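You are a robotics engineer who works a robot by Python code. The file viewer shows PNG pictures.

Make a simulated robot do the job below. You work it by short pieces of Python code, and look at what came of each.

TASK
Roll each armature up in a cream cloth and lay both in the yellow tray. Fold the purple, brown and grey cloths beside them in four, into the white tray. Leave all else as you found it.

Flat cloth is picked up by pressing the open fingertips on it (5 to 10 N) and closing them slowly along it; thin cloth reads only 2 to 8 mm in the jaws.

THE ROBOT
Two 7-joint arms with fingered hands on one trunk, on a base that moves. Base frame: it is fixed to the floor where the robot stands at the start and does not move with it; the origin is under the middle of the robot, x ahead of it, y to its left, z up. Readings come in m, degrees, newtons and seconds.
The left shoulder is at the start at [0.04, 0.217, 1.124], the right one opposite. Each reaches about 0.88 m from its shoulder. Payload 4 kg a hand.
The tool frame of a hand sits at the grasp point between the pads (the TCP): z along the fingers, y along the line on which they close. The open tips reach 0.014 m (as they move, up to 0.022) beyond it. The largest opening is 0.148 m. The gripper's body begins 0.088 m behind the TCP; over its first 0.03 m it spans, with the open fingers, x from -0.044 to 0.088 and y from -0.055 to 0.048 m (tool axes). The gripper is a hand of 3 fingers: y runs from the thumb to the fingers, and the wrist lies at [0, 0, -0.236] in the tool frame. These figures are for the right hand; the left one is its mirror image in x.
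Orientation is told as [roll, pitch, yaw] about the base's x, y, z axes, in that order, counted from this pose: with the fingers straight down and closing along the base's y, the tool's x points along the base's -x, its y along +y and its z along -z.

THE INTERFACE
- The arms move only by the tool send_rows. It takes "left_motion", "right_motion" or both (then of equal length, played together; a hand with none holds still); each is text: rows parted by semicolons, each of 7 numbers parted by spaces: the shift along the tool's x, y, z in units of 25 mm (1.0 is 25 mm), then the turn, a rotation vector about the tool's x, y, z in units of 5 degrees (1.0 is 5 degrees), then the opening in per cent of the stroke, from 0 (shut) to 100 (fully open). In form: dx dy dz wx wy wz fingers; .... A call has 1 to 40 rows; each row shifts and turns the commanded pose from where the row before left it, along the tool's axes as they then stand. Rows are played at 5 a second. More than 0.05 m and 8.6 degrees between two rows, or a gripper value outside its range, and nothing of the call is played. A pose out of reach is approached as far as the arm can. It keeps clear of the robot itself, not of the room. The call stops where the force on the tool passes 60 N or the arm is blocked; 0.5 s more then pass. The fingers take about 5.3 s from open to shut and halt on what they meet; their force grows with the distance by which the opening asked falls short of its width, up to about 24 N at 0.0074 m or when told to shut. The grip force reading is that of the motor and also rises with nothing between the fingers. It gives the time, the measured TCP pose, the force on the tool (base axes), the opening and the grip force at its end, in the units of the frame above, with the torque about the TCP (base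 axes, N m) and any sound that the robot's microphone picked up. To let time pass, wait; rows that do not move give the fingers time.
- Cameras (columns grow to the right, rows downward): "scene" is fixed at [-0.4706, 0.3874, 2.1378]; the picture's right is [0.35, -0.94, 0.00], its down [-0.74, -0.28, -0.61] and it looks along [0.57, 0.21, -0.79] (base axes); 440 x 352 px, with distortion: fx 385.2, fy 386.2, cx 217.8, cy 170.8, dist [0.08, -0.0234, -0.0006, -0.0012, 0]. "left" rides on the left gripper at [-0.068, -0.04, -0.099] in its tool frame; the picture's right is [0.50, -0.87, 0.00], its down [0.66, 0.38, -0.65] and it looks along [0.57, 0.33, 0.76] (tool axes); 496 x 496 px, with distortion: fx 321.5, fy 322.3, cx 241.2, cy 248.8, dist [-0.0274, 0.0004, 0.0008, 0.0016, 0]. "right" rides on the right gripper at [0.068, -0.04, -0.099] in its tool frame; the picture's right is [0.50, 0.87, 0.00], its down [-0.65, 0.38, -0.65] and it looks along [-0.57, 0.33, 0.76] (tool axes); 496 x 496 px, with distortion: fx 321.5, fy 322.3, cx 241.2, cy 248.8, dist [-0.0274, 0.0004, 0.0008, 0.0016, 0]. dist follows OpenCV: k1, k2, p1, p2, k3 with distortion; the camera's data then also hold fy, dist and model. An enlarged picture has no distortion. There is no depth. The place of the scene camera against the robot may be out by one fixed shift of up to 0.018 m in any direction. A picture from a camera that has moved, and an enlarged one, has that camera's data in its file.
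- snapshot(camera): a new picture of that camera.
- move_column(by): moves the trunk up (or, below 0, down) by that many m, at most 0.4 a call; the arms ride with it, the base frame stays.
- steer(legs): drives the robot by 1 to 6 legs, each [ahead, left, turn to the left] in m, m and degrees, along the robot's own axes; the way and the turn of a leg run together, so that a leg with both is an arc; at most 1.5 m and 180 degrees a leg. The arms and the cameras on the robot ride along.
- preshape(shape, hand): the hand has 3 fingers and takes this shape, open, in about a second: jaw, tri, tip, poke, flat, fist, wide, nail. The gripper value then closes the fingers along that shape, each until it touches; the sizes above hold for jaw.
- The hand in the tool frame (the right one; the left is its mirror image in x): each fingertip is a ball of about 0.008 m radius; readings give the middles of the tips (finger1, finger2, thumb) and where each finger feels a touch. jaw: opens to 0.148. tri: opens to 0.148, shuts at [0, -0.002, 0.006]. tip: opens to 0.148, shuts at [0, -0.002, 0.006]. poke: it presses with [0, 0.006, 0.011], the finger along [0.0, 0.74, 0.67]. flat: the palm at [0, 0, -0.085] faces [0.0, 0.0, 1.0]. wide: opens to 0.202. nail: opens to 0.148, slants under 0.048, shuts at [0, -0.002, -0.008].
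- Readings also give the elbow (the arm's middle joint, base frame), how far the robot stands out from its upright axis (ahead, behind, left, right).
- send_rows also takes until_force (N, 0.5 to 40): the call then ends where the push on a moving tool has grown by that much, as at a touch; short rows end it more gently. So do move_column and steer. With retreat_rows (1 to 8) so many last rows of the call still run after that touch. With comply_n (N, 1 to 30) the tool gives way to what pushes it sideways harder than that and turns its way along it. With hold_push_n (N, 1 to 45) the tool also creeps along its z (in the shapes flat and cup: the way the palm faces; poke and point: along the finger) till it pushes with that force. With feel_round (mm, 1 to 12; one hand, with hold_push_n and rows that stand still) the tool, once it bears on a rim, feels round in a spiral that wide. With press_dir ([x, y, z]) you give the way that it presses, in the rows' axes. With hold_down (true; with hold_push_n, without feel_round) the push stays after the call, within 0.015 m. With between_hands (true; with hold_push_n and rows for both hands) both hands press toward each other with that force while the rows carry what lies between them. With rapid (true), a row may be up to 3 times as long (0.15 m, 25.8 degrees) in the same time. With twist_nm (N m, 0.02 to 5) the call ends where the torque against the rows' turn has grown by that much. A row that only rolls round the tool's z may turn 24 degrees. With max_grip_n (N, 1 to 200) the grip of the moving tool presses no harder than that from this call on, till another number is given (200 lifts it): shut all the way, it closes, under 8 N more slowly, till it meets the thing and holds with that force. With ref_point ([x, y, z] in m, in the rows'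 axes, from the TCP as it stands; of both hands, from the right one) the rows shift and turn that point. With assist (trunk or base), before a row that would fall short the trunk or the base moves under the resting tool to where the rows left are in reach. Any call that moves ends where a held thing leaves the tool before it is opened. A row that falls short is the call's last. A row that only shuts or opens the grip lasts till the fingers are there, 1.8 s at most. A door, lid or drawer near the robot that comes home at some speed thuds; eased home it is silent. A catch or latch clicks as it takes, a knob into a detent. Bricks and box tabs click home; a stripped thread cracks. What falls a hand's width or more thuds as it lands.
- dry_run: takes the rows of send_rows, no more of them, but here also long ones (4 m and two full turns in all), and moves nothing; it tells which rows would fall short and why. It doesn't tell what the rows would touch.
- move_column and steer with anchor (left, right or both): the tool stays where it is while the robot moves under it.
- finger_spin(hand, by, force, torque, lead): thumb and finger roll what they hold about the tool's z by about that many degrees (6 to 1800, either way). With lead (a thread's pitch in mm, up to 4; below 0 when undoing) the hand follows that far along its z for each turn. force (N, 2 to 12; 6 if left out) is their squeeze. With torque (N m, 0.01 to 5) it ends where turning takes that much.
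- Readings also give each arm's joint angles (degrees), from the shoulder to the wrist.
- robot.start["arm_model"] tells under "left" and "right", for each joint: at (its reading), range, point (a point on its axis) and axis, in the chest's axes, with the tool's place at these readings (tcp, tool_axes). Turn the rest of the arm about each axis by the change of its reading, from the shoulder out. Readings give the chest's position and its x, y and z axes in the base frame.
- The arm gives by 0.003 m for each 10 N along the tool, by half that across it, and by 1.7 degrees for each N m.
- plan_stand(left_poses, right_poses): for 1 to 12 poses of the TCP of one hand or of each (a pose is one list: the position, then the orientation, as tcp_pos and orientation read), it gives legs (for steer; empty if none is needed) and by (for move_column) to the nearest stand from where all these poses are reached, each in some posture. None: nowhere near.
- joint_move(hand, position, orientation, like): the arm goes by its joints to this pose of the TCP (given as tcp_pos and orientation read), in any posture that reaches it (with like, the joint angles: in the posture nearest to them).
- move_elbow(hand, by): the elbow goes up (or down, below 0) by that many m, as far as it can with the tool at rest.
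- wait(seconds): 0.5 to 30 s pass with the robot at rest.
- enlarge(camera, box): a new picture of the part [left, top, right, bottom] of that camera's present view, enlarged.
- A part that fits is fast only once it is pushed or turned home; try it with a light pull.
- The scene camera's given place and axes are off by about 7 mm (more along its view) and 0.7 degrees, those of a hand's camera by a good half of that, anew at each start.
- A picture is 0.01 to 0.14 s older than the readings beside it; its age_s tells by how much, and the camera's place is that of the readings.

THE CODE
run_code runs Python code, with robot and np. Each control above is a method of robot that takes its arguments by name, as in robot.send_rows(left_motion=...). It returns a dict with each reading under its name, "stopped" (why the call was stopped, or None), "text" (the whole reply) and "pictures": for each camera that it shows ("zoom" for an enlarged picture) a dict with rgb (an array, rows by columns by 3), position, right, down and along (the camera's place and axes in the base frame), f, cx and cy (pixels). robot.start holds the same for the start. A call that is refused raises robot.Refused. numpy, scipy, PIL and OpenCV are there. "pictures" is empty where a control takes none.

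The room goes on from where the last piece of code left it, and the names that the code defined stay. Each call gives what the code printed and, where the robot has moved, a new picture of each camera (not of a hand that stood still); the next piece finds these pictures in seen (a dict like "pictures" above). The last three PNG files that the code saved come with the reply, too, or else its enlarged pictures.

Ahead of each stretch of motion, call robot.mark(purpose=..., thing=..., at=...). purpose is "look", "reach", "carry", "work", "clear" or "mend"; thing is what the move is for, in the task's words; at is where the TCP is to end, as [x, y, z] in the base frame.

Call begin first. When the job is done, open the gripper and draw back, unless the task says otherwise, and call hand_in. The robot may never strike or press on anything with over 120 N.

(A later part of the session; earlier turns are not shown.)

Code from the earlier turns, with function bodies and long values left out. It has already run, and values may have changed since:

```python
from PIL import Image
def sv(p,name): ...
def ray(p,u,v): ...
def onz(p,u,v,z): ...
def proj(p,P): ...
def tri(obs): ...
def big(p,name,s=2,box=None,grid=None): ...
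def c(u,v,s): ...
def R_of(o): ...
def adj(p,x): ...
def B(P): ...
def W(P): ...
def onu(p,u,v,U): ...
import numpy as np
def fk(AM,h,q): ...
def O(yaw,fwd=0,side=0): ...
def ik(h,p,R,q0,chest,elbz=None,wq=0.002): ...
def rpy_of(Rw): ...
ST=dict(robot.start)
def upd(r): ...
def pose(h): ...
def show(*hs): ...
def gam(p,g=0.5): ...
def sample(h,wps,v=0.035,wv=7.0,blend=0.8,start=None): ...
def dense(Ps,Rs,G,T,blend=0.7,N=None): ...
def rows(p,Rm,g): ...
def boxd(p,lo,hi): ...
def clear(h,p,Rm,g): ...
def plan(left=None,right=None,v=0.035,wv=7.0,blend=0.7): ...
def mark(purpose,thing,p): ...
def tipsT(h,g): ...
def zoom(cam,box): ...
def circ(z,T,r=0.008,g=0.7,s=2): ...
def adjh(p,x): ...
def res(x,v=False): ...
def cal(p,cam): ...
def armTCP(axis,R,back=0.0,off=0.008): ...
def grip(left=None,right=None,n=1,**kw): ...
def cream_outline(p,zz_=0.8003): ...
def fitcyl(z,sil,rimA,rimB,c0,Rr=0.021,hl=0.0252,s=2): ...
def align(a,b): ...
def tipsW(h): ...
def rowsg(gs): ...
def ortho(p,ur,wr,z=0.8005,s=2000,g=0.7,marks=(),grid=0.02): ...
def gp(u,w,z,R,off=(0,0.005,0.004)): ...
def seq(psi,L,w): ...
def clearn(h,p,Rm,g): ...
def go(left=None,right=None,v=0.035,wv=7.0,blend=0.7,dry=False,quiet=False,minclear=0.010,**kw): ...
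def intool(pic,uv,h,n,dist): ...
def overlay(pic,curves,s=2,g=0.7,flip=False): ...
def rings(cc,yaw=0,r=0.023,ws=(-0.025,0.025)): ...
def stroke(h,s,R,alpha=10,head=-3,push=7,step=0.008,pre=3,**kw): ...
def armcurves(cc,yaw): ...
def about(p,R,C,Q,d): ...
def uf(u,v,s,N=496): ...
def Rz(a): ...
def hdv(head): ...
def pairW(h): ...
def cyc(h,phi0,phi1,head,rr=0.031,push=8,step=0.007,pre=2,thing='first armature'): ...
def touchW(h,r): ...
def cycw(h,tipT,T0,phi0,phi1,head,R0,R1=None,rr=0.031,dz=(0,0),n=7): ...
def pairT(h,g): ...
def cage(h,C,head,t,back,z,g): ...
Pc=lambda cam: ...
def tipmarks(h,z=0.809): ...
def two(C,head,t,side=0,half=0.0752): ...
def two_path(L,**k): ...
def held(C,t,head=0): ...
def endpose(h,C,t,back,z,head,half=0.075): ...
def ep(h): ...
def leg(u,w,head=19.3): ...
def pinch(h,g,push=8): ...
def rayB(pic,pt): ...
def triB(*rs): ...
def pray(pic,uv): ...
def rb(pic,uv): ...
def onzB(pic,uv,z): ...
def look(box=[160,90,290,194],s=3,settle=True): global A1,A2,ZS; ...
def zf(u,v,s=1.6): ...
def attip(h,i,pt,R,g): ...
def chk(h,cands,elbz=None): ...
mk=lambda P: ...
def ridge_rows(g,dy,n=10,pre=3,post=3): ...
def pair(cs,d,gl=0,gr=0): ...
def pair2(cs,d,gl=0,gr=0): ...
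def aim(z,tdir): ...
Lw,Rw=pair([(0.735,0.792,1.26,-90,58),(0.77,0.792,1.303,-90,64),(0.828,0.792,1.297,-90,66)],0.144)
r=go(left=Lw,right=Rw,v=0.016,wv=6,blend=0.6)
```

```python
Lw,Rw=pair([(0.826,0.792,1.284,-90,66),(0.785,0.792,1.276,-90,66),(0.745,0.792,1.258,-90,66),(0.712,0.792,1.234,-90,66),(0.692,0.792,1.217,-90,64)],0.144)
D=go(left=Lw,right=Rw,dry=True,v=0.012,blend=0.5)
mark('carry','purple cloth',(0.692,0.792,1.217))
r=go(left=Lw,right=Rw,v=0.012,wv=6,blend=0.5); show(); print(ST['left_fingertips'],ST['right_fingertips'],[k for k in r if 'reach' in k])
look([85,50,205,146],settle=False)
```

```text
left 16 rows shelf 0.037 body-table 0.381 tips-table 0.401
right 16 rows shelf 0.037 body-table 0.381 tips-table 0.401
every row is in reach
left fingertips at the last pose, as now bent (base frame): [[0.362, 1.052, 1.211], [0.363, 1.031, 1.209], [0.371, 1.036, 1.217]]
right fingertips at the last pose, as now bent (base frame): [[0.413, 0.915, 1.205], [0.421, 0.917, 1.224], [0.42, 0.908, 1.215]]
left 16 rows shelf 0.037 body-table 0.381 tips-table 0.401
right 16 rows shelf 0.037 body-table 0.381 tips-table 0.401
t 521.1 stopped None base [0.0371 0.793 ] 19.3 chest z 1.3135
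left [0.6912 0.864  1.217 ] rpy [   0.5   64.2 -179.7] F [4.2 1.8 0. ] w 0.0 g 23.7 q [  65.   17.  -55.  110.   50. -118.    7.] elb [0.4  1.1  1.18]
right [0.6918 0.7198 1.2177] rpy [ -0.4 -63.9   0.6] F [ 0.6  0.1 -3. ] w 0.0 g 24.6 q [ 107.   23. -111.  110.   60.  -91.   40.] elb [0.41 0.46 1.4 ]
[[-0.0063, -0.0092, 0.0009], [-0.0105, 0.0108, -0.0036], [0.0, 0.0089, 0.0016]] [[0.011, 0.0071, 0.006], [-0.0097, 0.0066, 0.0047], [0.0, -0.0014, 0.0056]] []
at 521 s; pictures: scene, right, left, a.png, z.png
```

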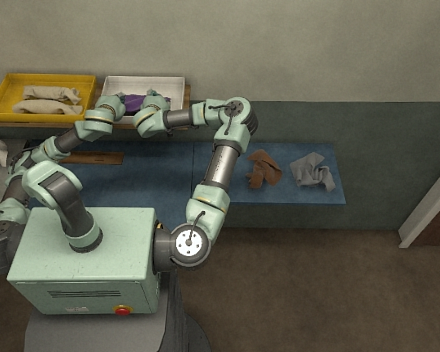

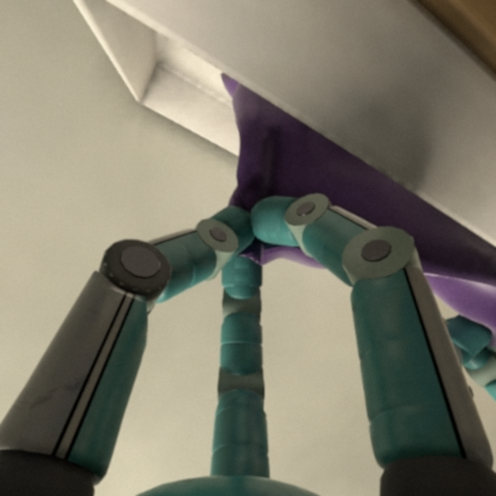

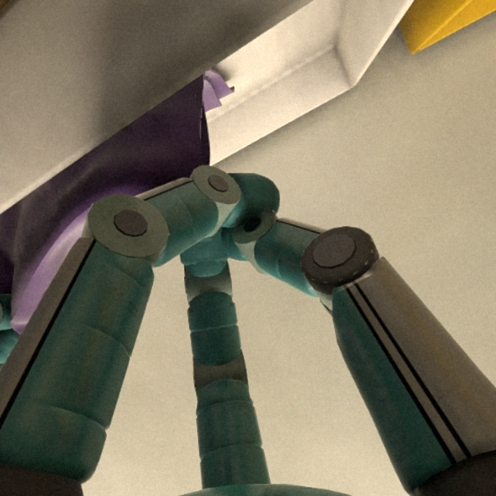

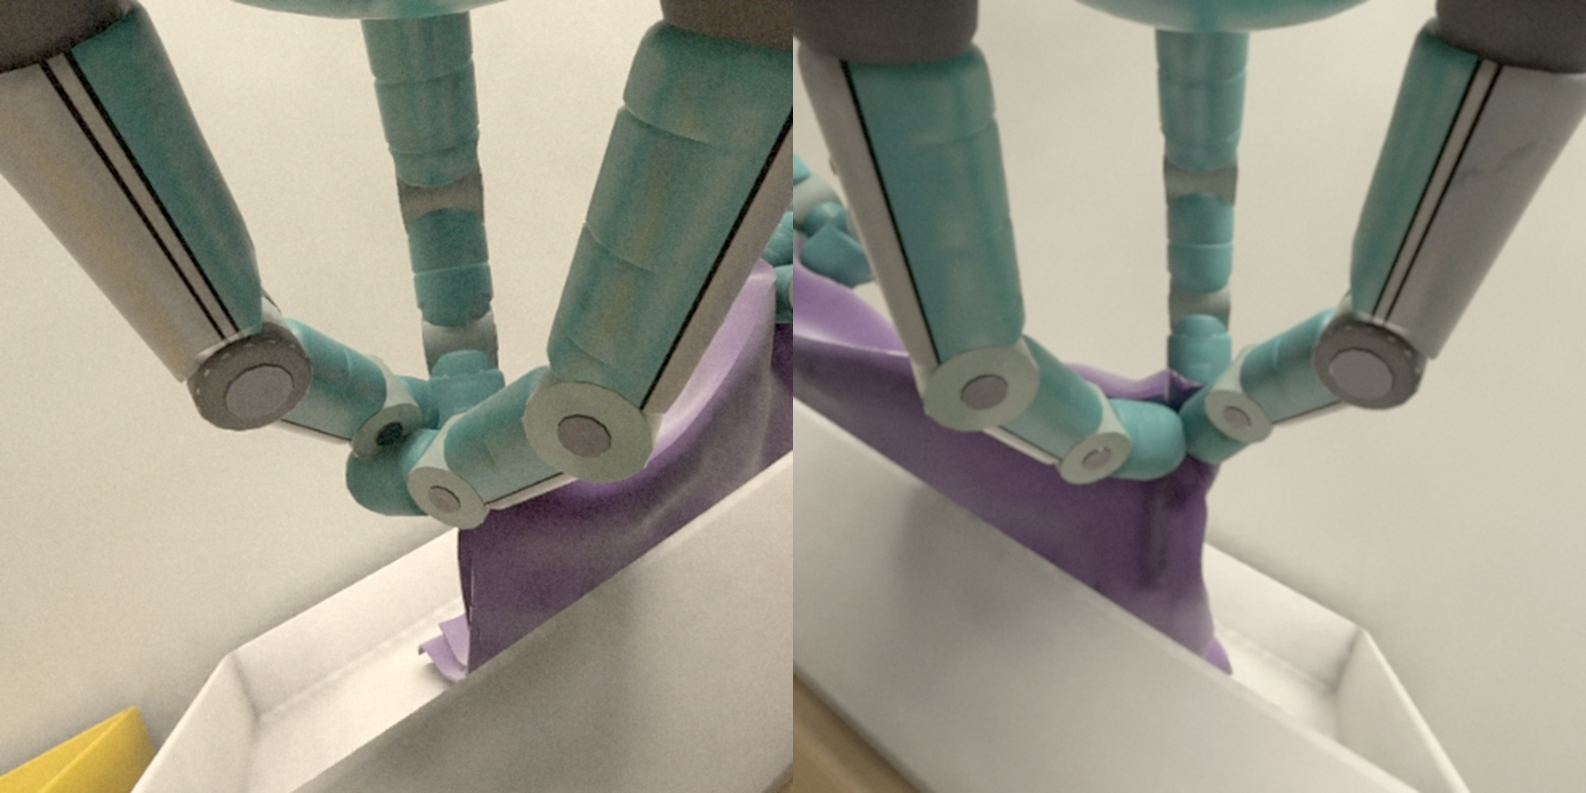

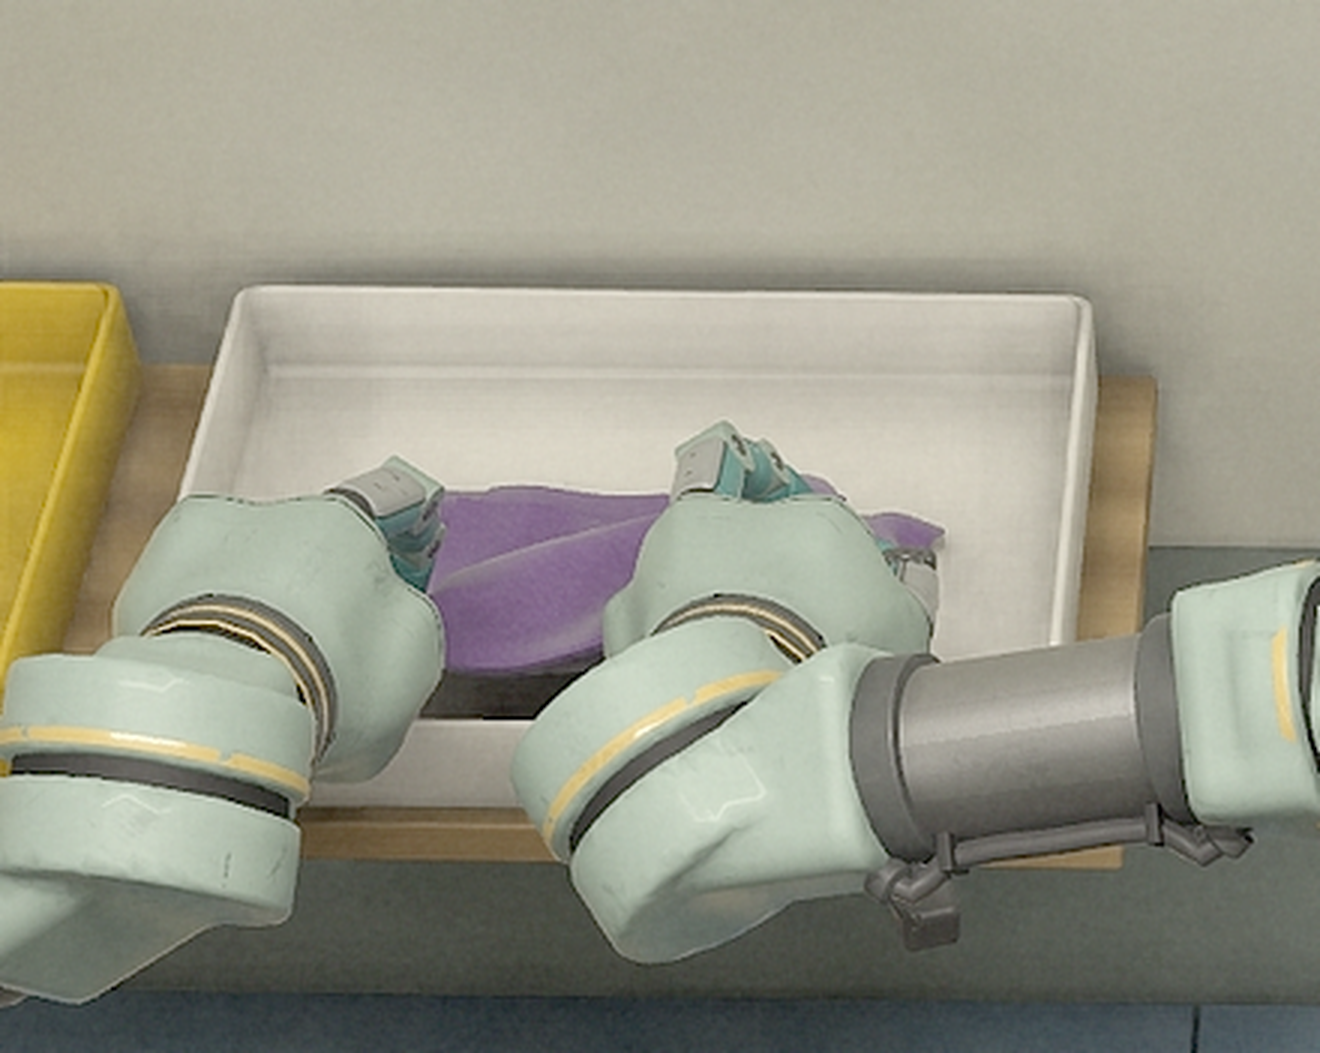

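```python
show()
look([85,50,205,146])
```

```text
t 521.1 stopped None base [0.0371 0.793 ] 19.3 chest z 1.3135
left [0.6912 0.864  1.217 ] rpy [   0.5   64.2 -179.7] F [4.2 1.8 0. ] w 0.0 g 23.7 q [  65.   17.  -55.  110.   50. -118.    7.] elb [0.4  1.1  1.18]
right [0.6918 0.7198 1.2177] rpy [ -0.4 -63.9   0.6] F [ 0.6  0.1 -3. ] w 0.0 g 24.6 q [ 107.   23. -111.  110.   60.  -91.   40.] elb [0.41 0.46 1.4 ]
at 524 s; pictures: a.png, z.png
```

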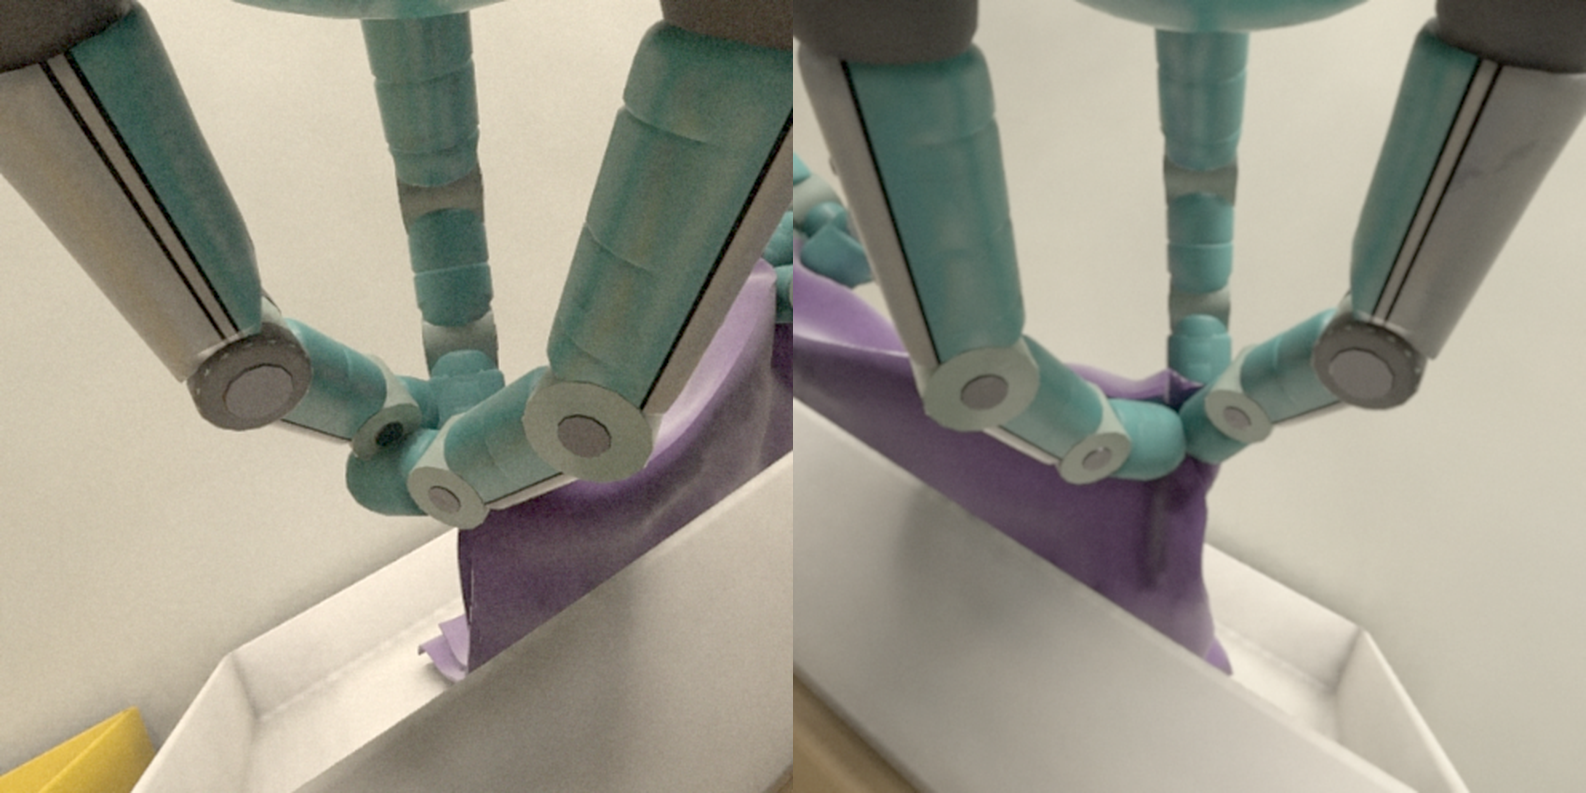

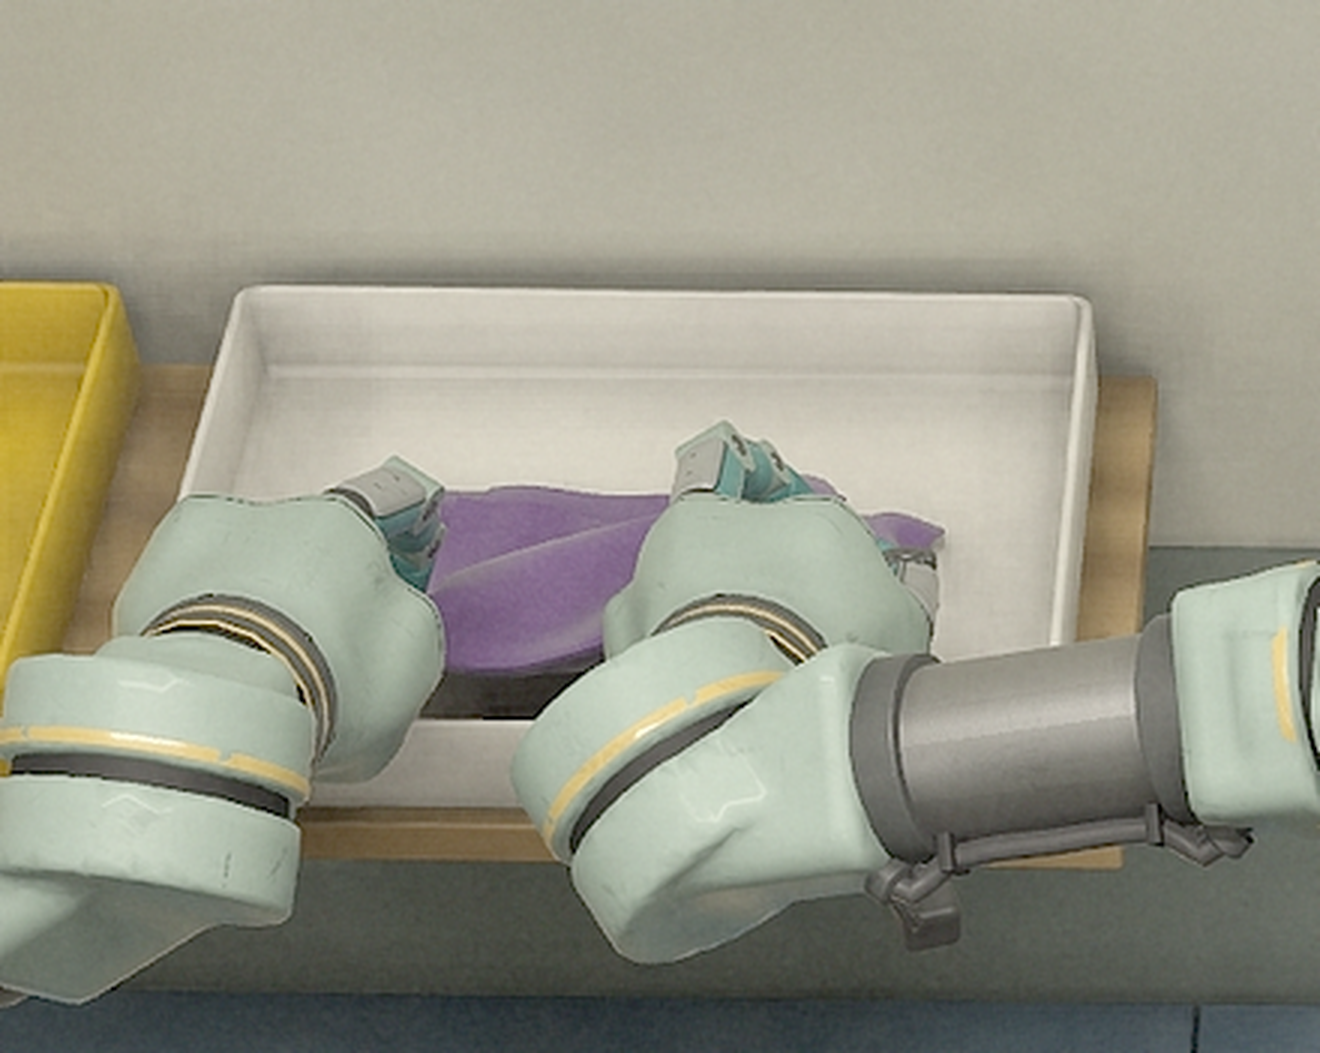

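```python
mark('carry','purple cloth',[0.703,0.792,1.217])
L,R=pair([(0.703,0.792,1.217,-90,63,2)],0.145)
go(left=L,right=R)
mark('clear','purple cloth',[0.70,0.792,1.225])
L,R=pair([(0.703,0.792,1.222,-90,63,3),(0.700,0.792,1.227,-90,63,4)],0.145,0.032,0.032)
r=go(left=L,right=R)
show(); look([85,50,205,146])
print(np.round(ST['left_fingertips'],3),np.round(ST['right_fingertips'],3))
```

```text
left 5 rows shelf 0.041 body-table 0.380 tips-table 0.401
right 5 rows shelf 0.041 body-table 0.382 tips-table 0.401
left 10 rows shelf 0.042 body-table 0.384 tips-table 0.394
right 10 rows shelf 0.041 body-table 0.382 tips-table 0.394
t 527.9 stopped None base [0.0371 0.793 ] 19.3 chest z 1.3135
left [0.7003 0.8649 1.2266] rpy [   0.5   62.9 -179.7] F [3.6 1.7 0.4] w 0.0314 g 0.0 q [  67.   17.  -54.  108.   53. -118.    6.] elb [0.41 1.09 1.19]
right [0.7003 0.7191 1.2273] rpy [ -0.5 -63.1   0.7] F [ 0.3  0.5 -3.2] w 0.0314 g 0.0 q [ 108.   23. -110.  108.   62.  -89.   37.] elb [0.41 0.46 1.41]
[[-0.021  0.012  0.006]
 [ 0.021  0.012  0.007]
 [ 0.    -0.024  0.006]] [[ 0.022  0.012  0.006]
 [-0.022  0.013  0.007]
 [-0.001 -0.024  0.006]]
at 528 s; pictures: scene, right, left, a.png, z.png
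```

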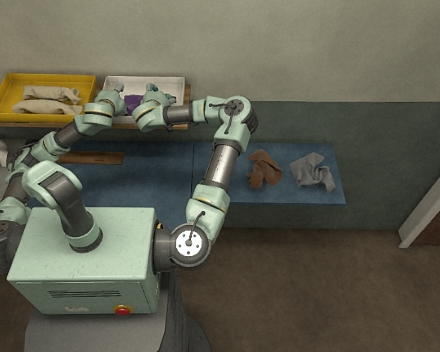

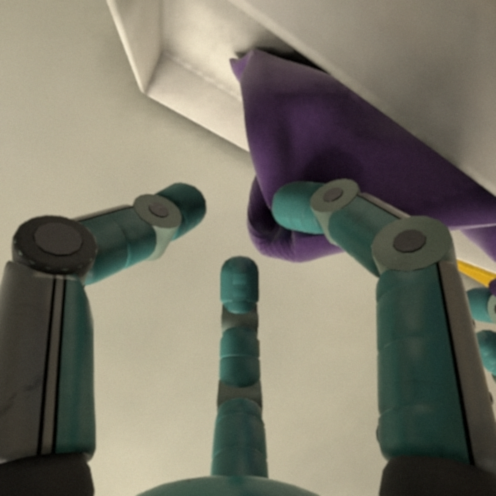

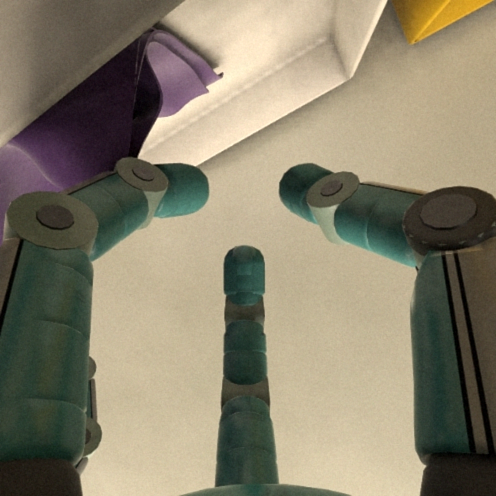

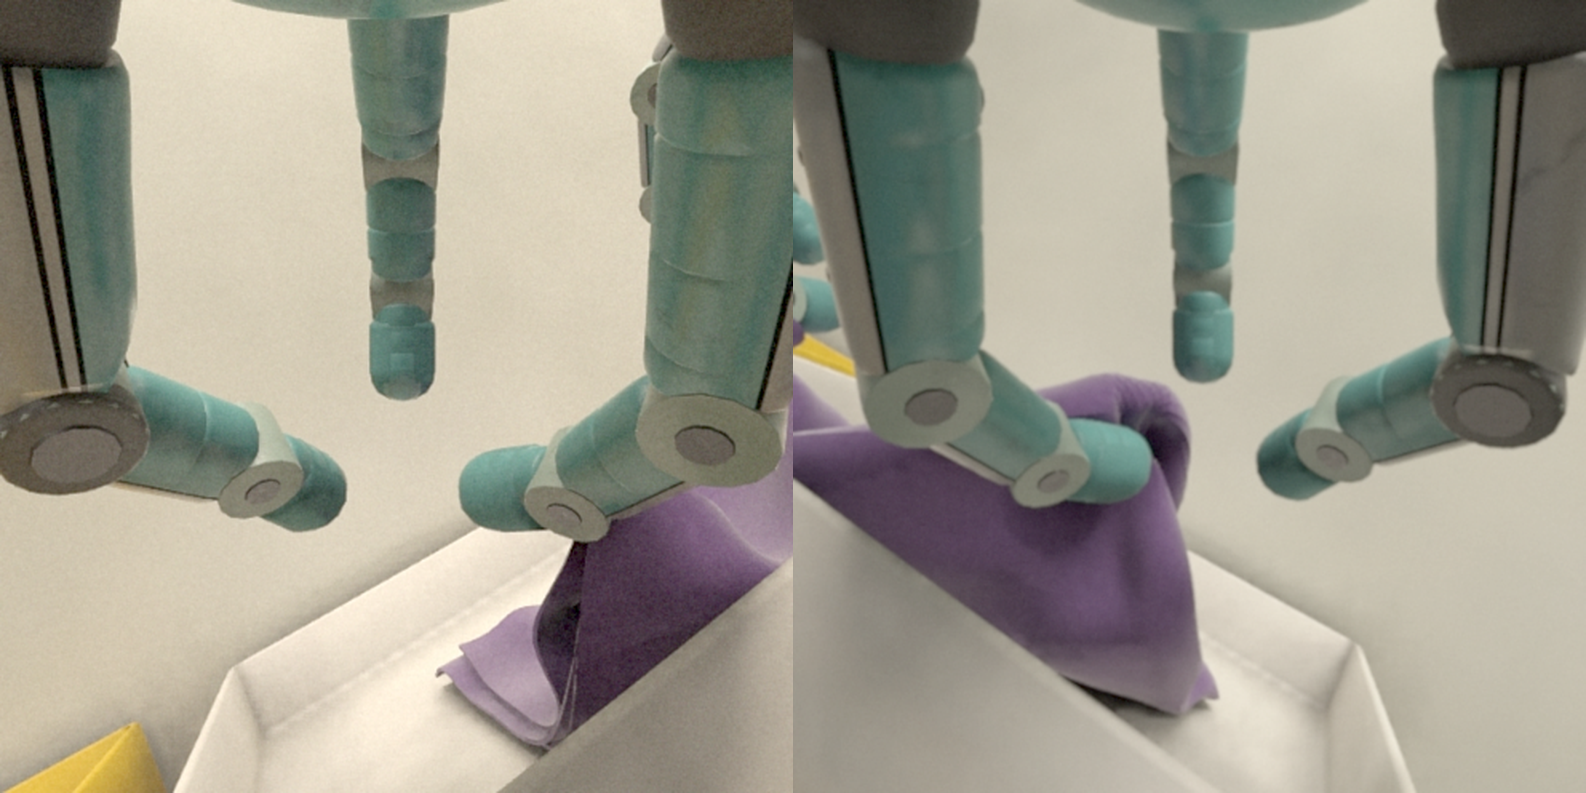

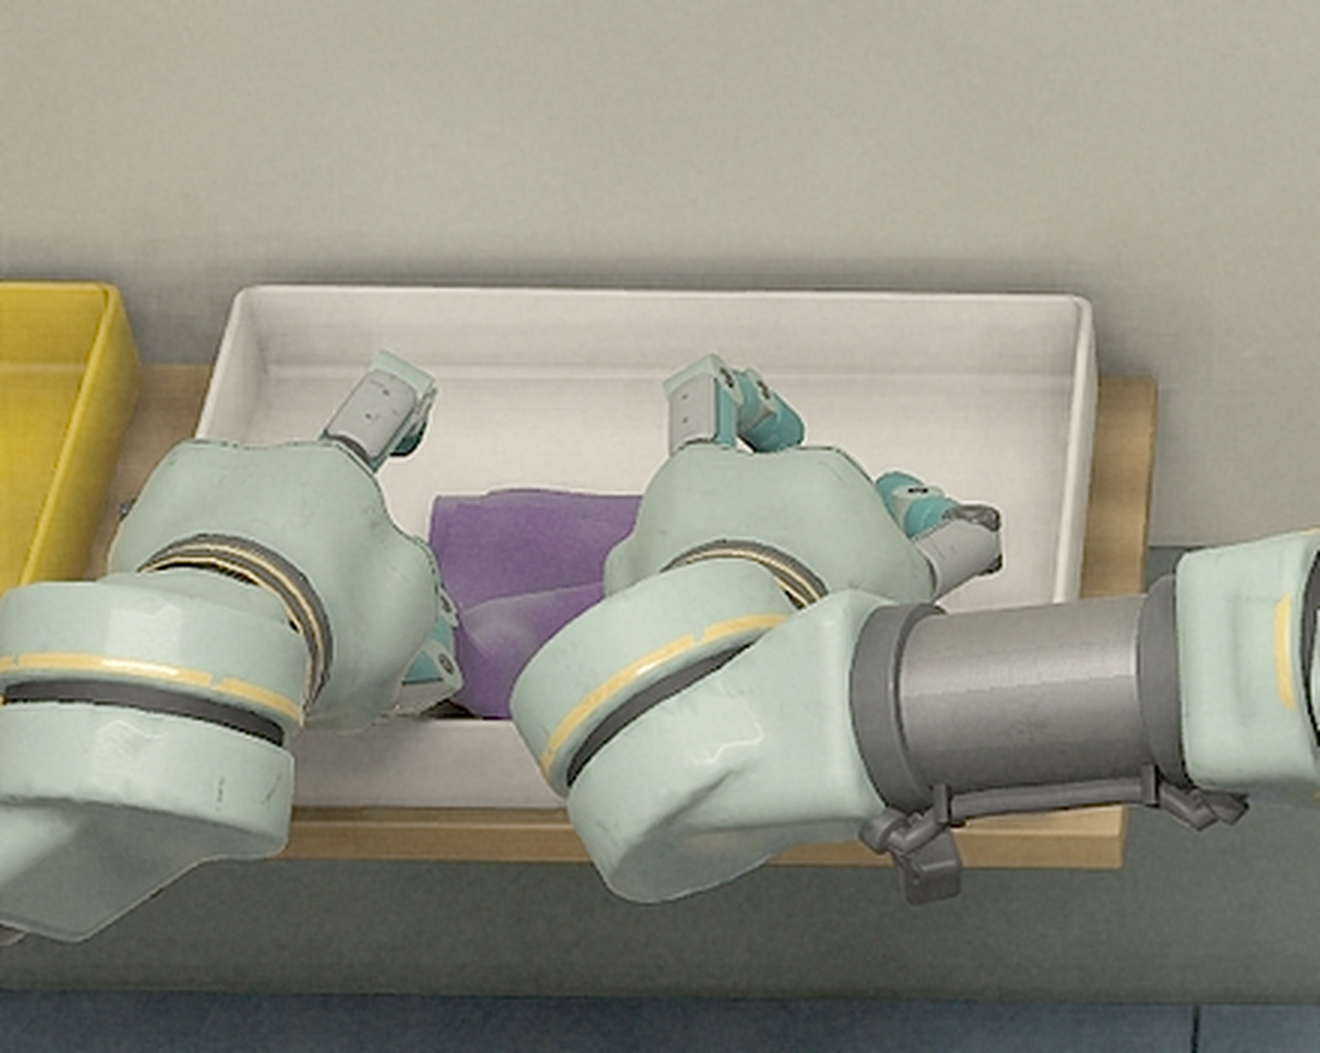

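```python
mark('clear','purple cloth',[0.56,0.792,1.26])
L=[([0.680,0.885,1.232],O(-180,63),0.032),([0.655,0.93,1.245],O(-180,63),0.032),([0.56,0.95,1.25],O(-180,55),0.04)]
R=[([0.680,0.700,1.232],O(0,63),0.032),([0.655,0.655,1.245],O(0,63),0.032),([0.56,0.63,1.25],O(0,55),0.04)]
r=go(left=L,right=R,v=0.025)
show(); look([85,50,205,146])
```

```text
left 10 rows shelf 0.051 body-table 0.392 tips-table 0.398
right 10 rows shelf 0.051 body-table 0.393 tips-table 0.399
t 530.5 stopped None base [0.0371 0.793 ] 19.3 chest z 1.3128
left [0.5603 0.9497 1.2496] rpy [   0.3   55.  -179.6] F [3.8 1.4 0.8] w 0.0391 g 0.0 q [  82.   37.  -62.  137.   99. -142.   44.] elb [0.38 1.21 1.28]
right [0.5602 0.6304 1.2496] rpy [  0.6 -55.   -0.7] F [ 0.2  0.3 -2.6] w 0.0393 g 0.1 q [ 122.   40. -111.  138.   80.  -97.   44.] elb [0.34 0.36 1.46]
at 530 s; pictures: scene, right, left, a.png, z.png
```

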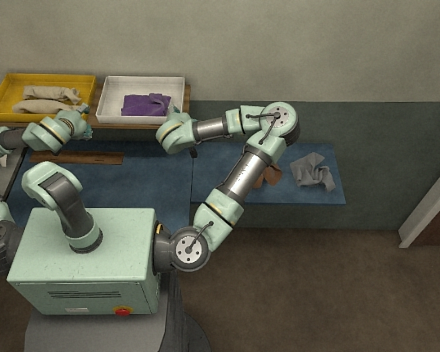

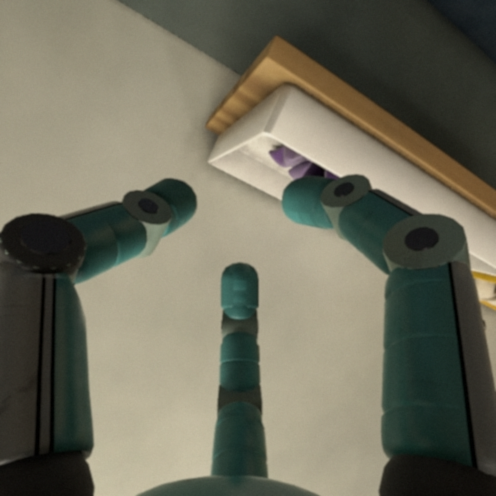

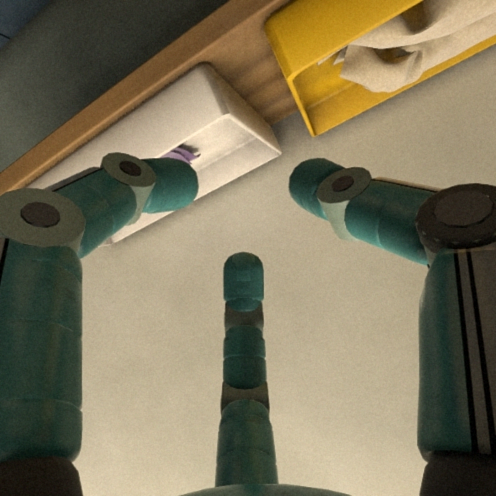

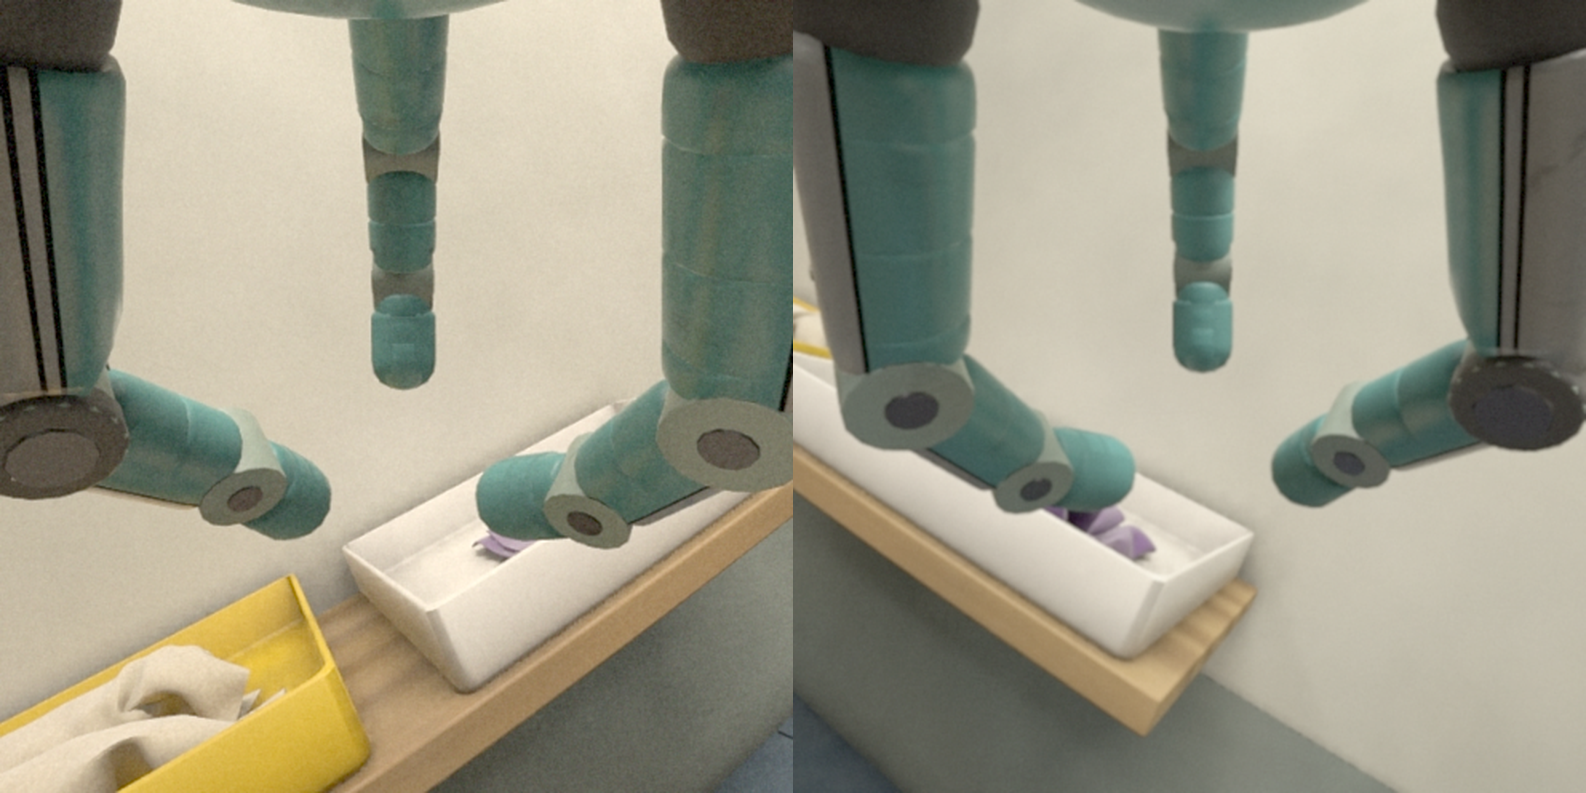

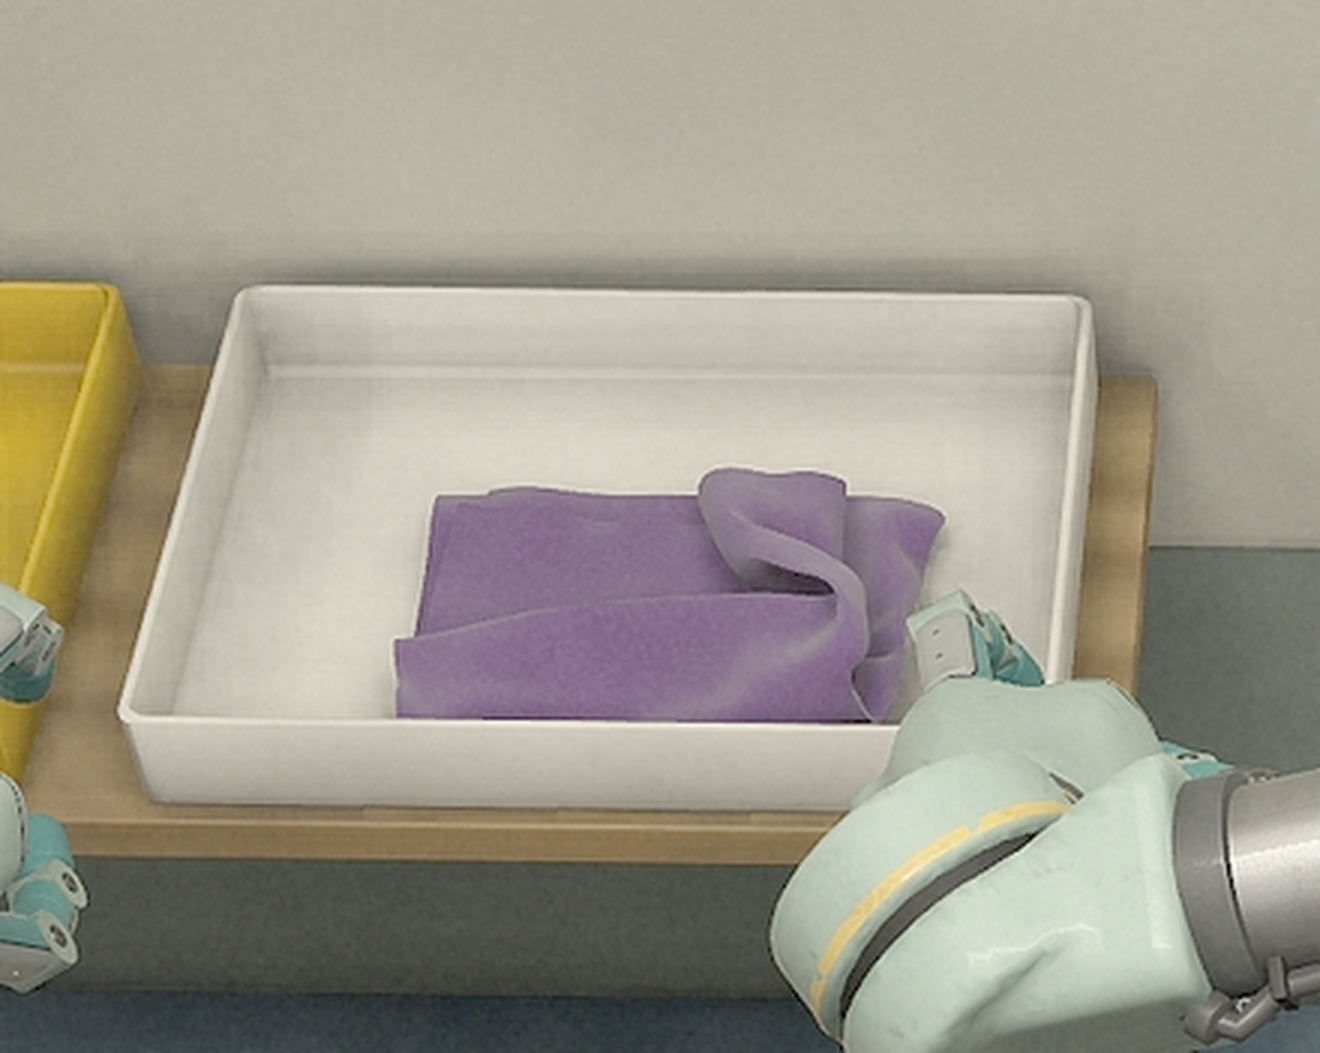

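```python
show()
Z1=cal(zoom('scene',[112,82,182,126]),'scene')
print(Z1['rgb'].shape)
Image.fromarray(overlay(Z1,[],3,0.6)).save('z.png')
Image.fromarray(ortho(Z1,(0.63,0.87),(0.64,0.94),z=1.146,s=4000,g=0.6)).save('o.png')
ZR=cal(zoom('right',[240,110,360,210]),'right')
Image.fromarray(overlay(ZR,[],2,0.6,True)).save('a.png')
```

```text
t 530.5 stopped None base [0.0371 0.793 ] 19.3 chest z 1.3128
left [0.5603 0.9497 1.2496] rpy [   0.3   55.  -179.6] F [3.8 1.4 0.8] w 0.0391 g 0.0 q [  82.   37.  -62.  137.   99. -142.   44.] elb [0.38 1.21 1.28]
right [0.5602 0.6304 1.2496] rpy [  0.6 -55.   -0.7] F [ 0.2  0.3 -2.6] w 0.0393 g 0.1 q [ 122.   40. -111.  138.   80.  -97.   44.] elb [0.34 0.36 1.46]
(351, 440, 3)
at 530 s; pictures: z.png, o.png, a.png
```

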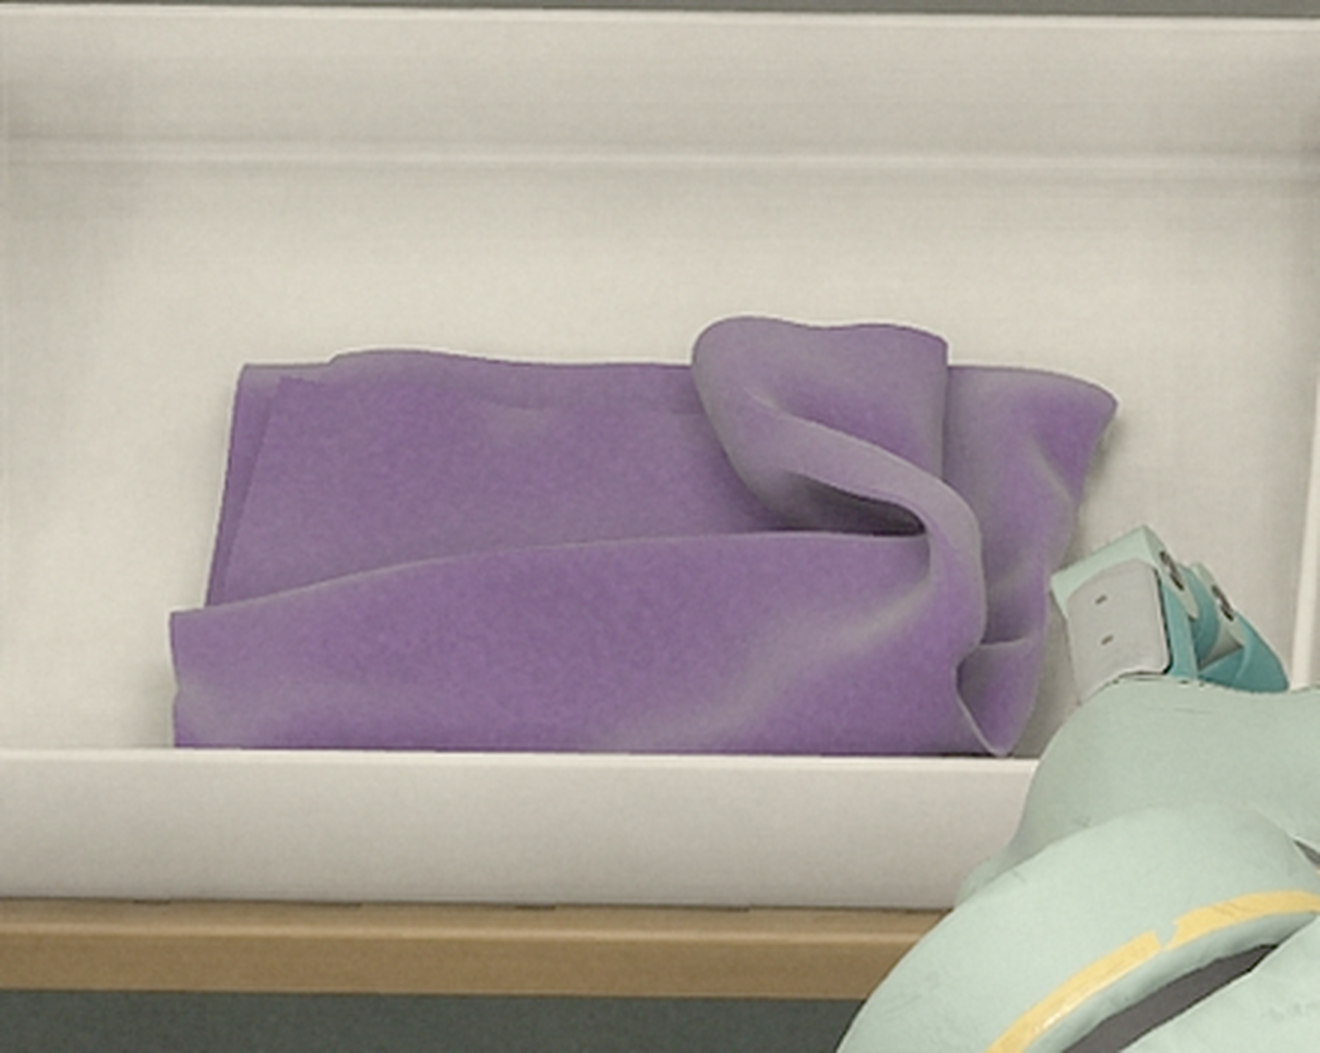

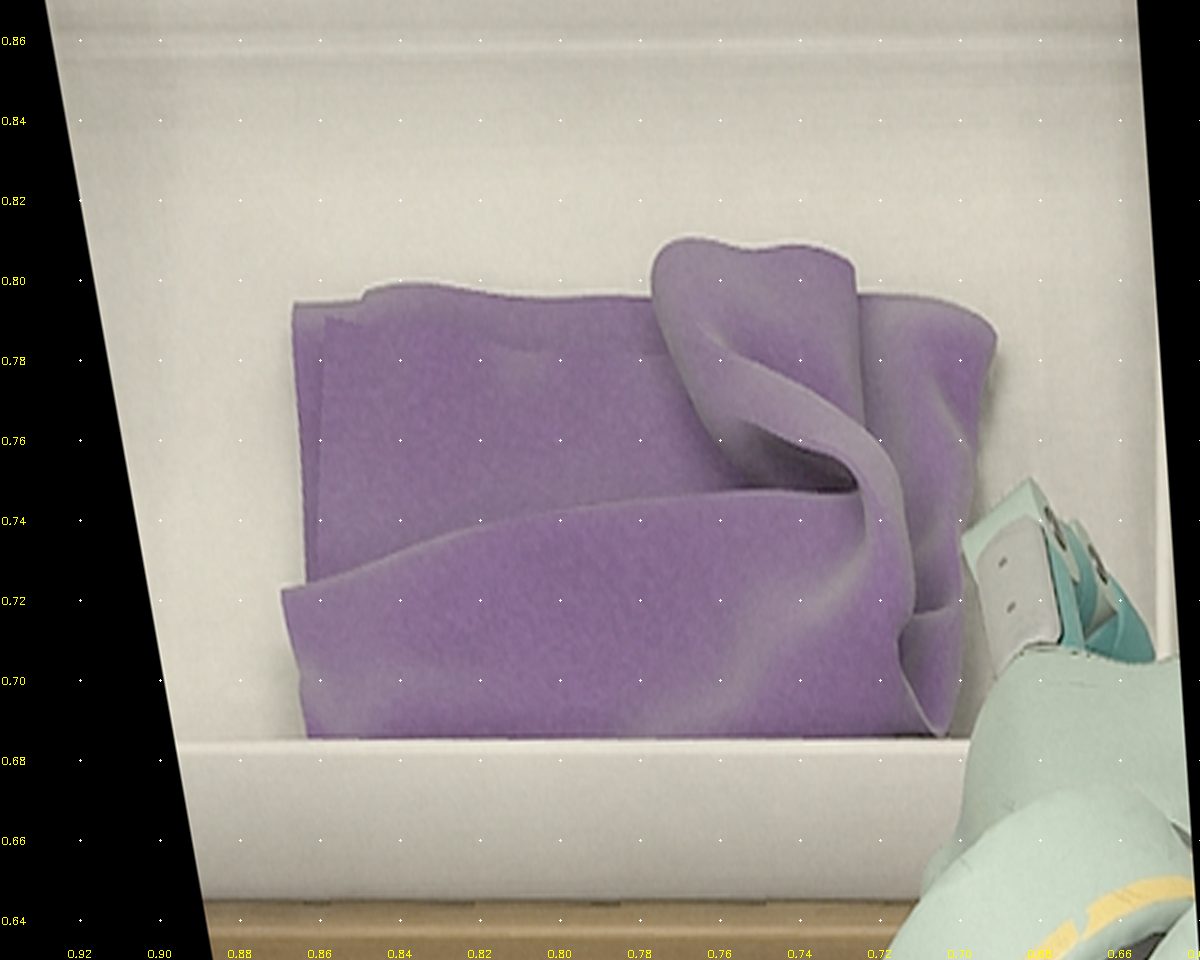

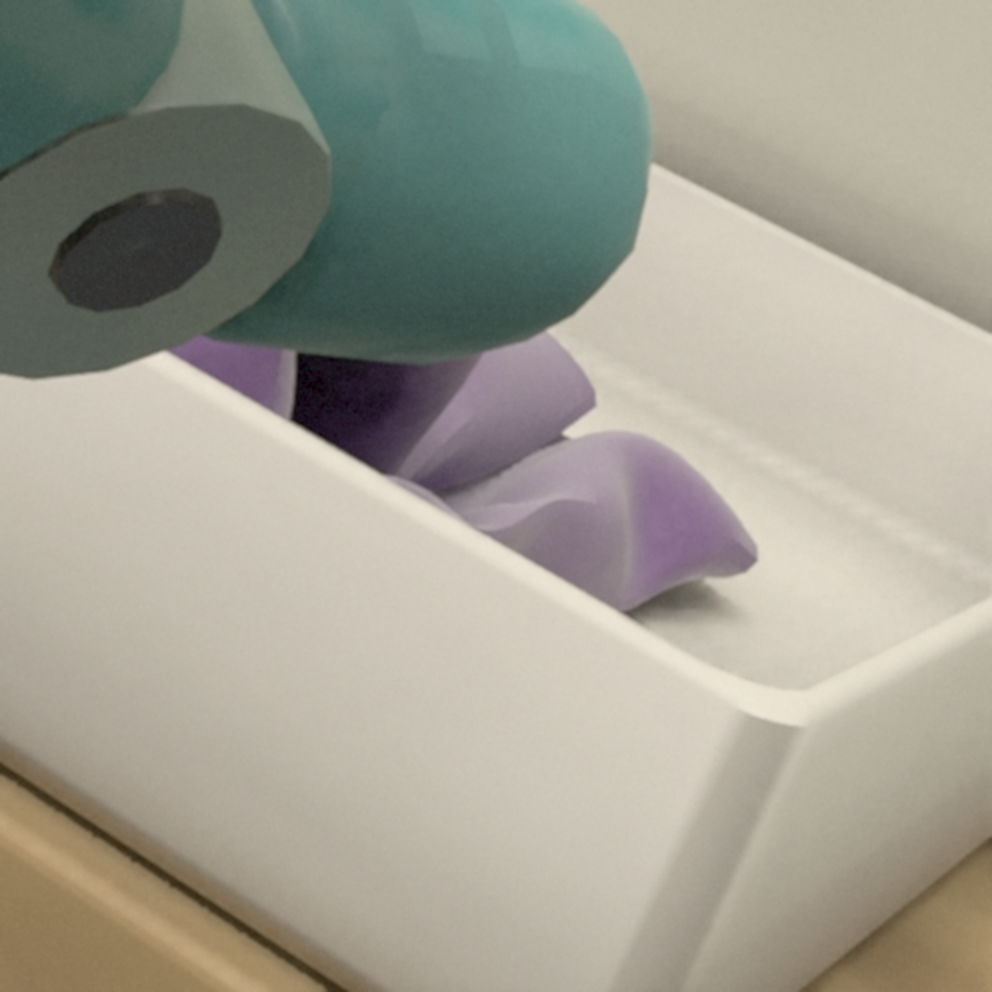

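```python
chk('right',[([0.60,0.68,1.27],O(70,45)),([0.635,0.745,1.285],O(130,38)),([0.70,0.745,1.20],O(130,38)),([0.80,0.70,1.17],O(130,42))])
chk('left',[([0.62,0.90,1.28],O(-230,42,-22)),([0.70,0.85,1.18],O(-230,38,-10))])
D=go(right=[([0.60,0.68,1.275],O(65,46),0.05),([0.635,0.735,1.285],O(130,38),0.05)],left=[([0.59,0.94,1.27],O(-205,48,-10),0.04),([0.62,0.92,1.28],O(-230,42,-25),0.04)],dry=True,wv=8)
```

```text
right [0.6  0.68 1.27] q [ 119.   31. -103.  118.   96.  -94.  -42.] err 0.000 elb [0.37 0.41 1.47]
right [0.635 0.745 1.285] q [ 114.   20.  -94.   98.  106. -100. -110.] err 0.000 elb [0.4  0.48 1.45]
right [0.7   0.745 1.2  ] q [ 102.   17.  -96.   87.   92.  -91. -119.] err 0.000 elb [0.43 0.5  1.39]
right [0.8  0.7  1.17] q [  95.   15.  -95.   64.   83.  -75. -142.] err 0.000 elb [0.44 0.51 1.34]
left [0.62 0.9  1.28] q [  73.   26.  -38.  113.  100. -131.  -24.] err 0.000 elb [0.4  1.15 1.24]
left [0.7  0.85 1.18] q [  70.   14.  -47.   91.   78. -119.  -45.] err 0.000 elb [0.42 1.07 1.21]
left 19 rows shelf 0.143 body-table 0.433 tips-table 0.419
right 19 rows shelf 0.153 body-table 0.433 tips-table 0.419
every row is in reach
left fingertips at the last pose, as now bent (base frame): [[0.267, 1.067, 1.256], [0.297, 1.051, 1.291], [0.293, 1.099, 1.282]]
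right fingertips at the last pose, as now bent (base frame): [[0.372, 0.88, 1.283], [0.336, 0.907, 1.264], [0.369, 0.928, 1.293]]
at 530 s; pictures: scene
```

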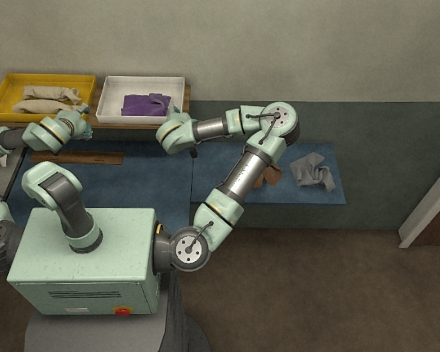

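```python
mark('mend','purple cloth',[0.635,0.735,1.285])
r=go(right=[([0.60,0.68,1.275],O(65,46),0.05),([0.635,0.735,1.285],O(130,38),0.05)],left=[([0.59,0.94,1.27],O(-205,48,-10),0.04),([0.62,0.92,1.28],O(-230,42,-25),0.04)],wv=8)
show(); look([85,50,205,146])
```

```text
left 19 rows shelf 0.143 body-table 0.433 tips-table 0.419
right 19 rows shelf 0.153 body-table 0.433 tips-table 0.419
t 535.4 stopped None base [0.0371 0.793 ] 19.3 chest z 1.313
left [0.6196 0.9198 1.2797] rpy [-15.8  45.5 133.3] F [2.5 1.2 1.6] w 0.0391 g 0.1 q [  72.   29.  -36.  115.  101. -127.  -25.] elb [0.39 1.17 1.24]
right [0.6341 0.7367 1.2851] rpy [-30.6  23.5 123.5] F [-0.  -0.6 -1.5] w 0.0471 g 0.0 q [ 120.   21. -103.  100.  107.  -91. -112.] elb [0.38 0.48 1.49]
at 535 s; pictures: scene, right, left, a.png, z.png
```

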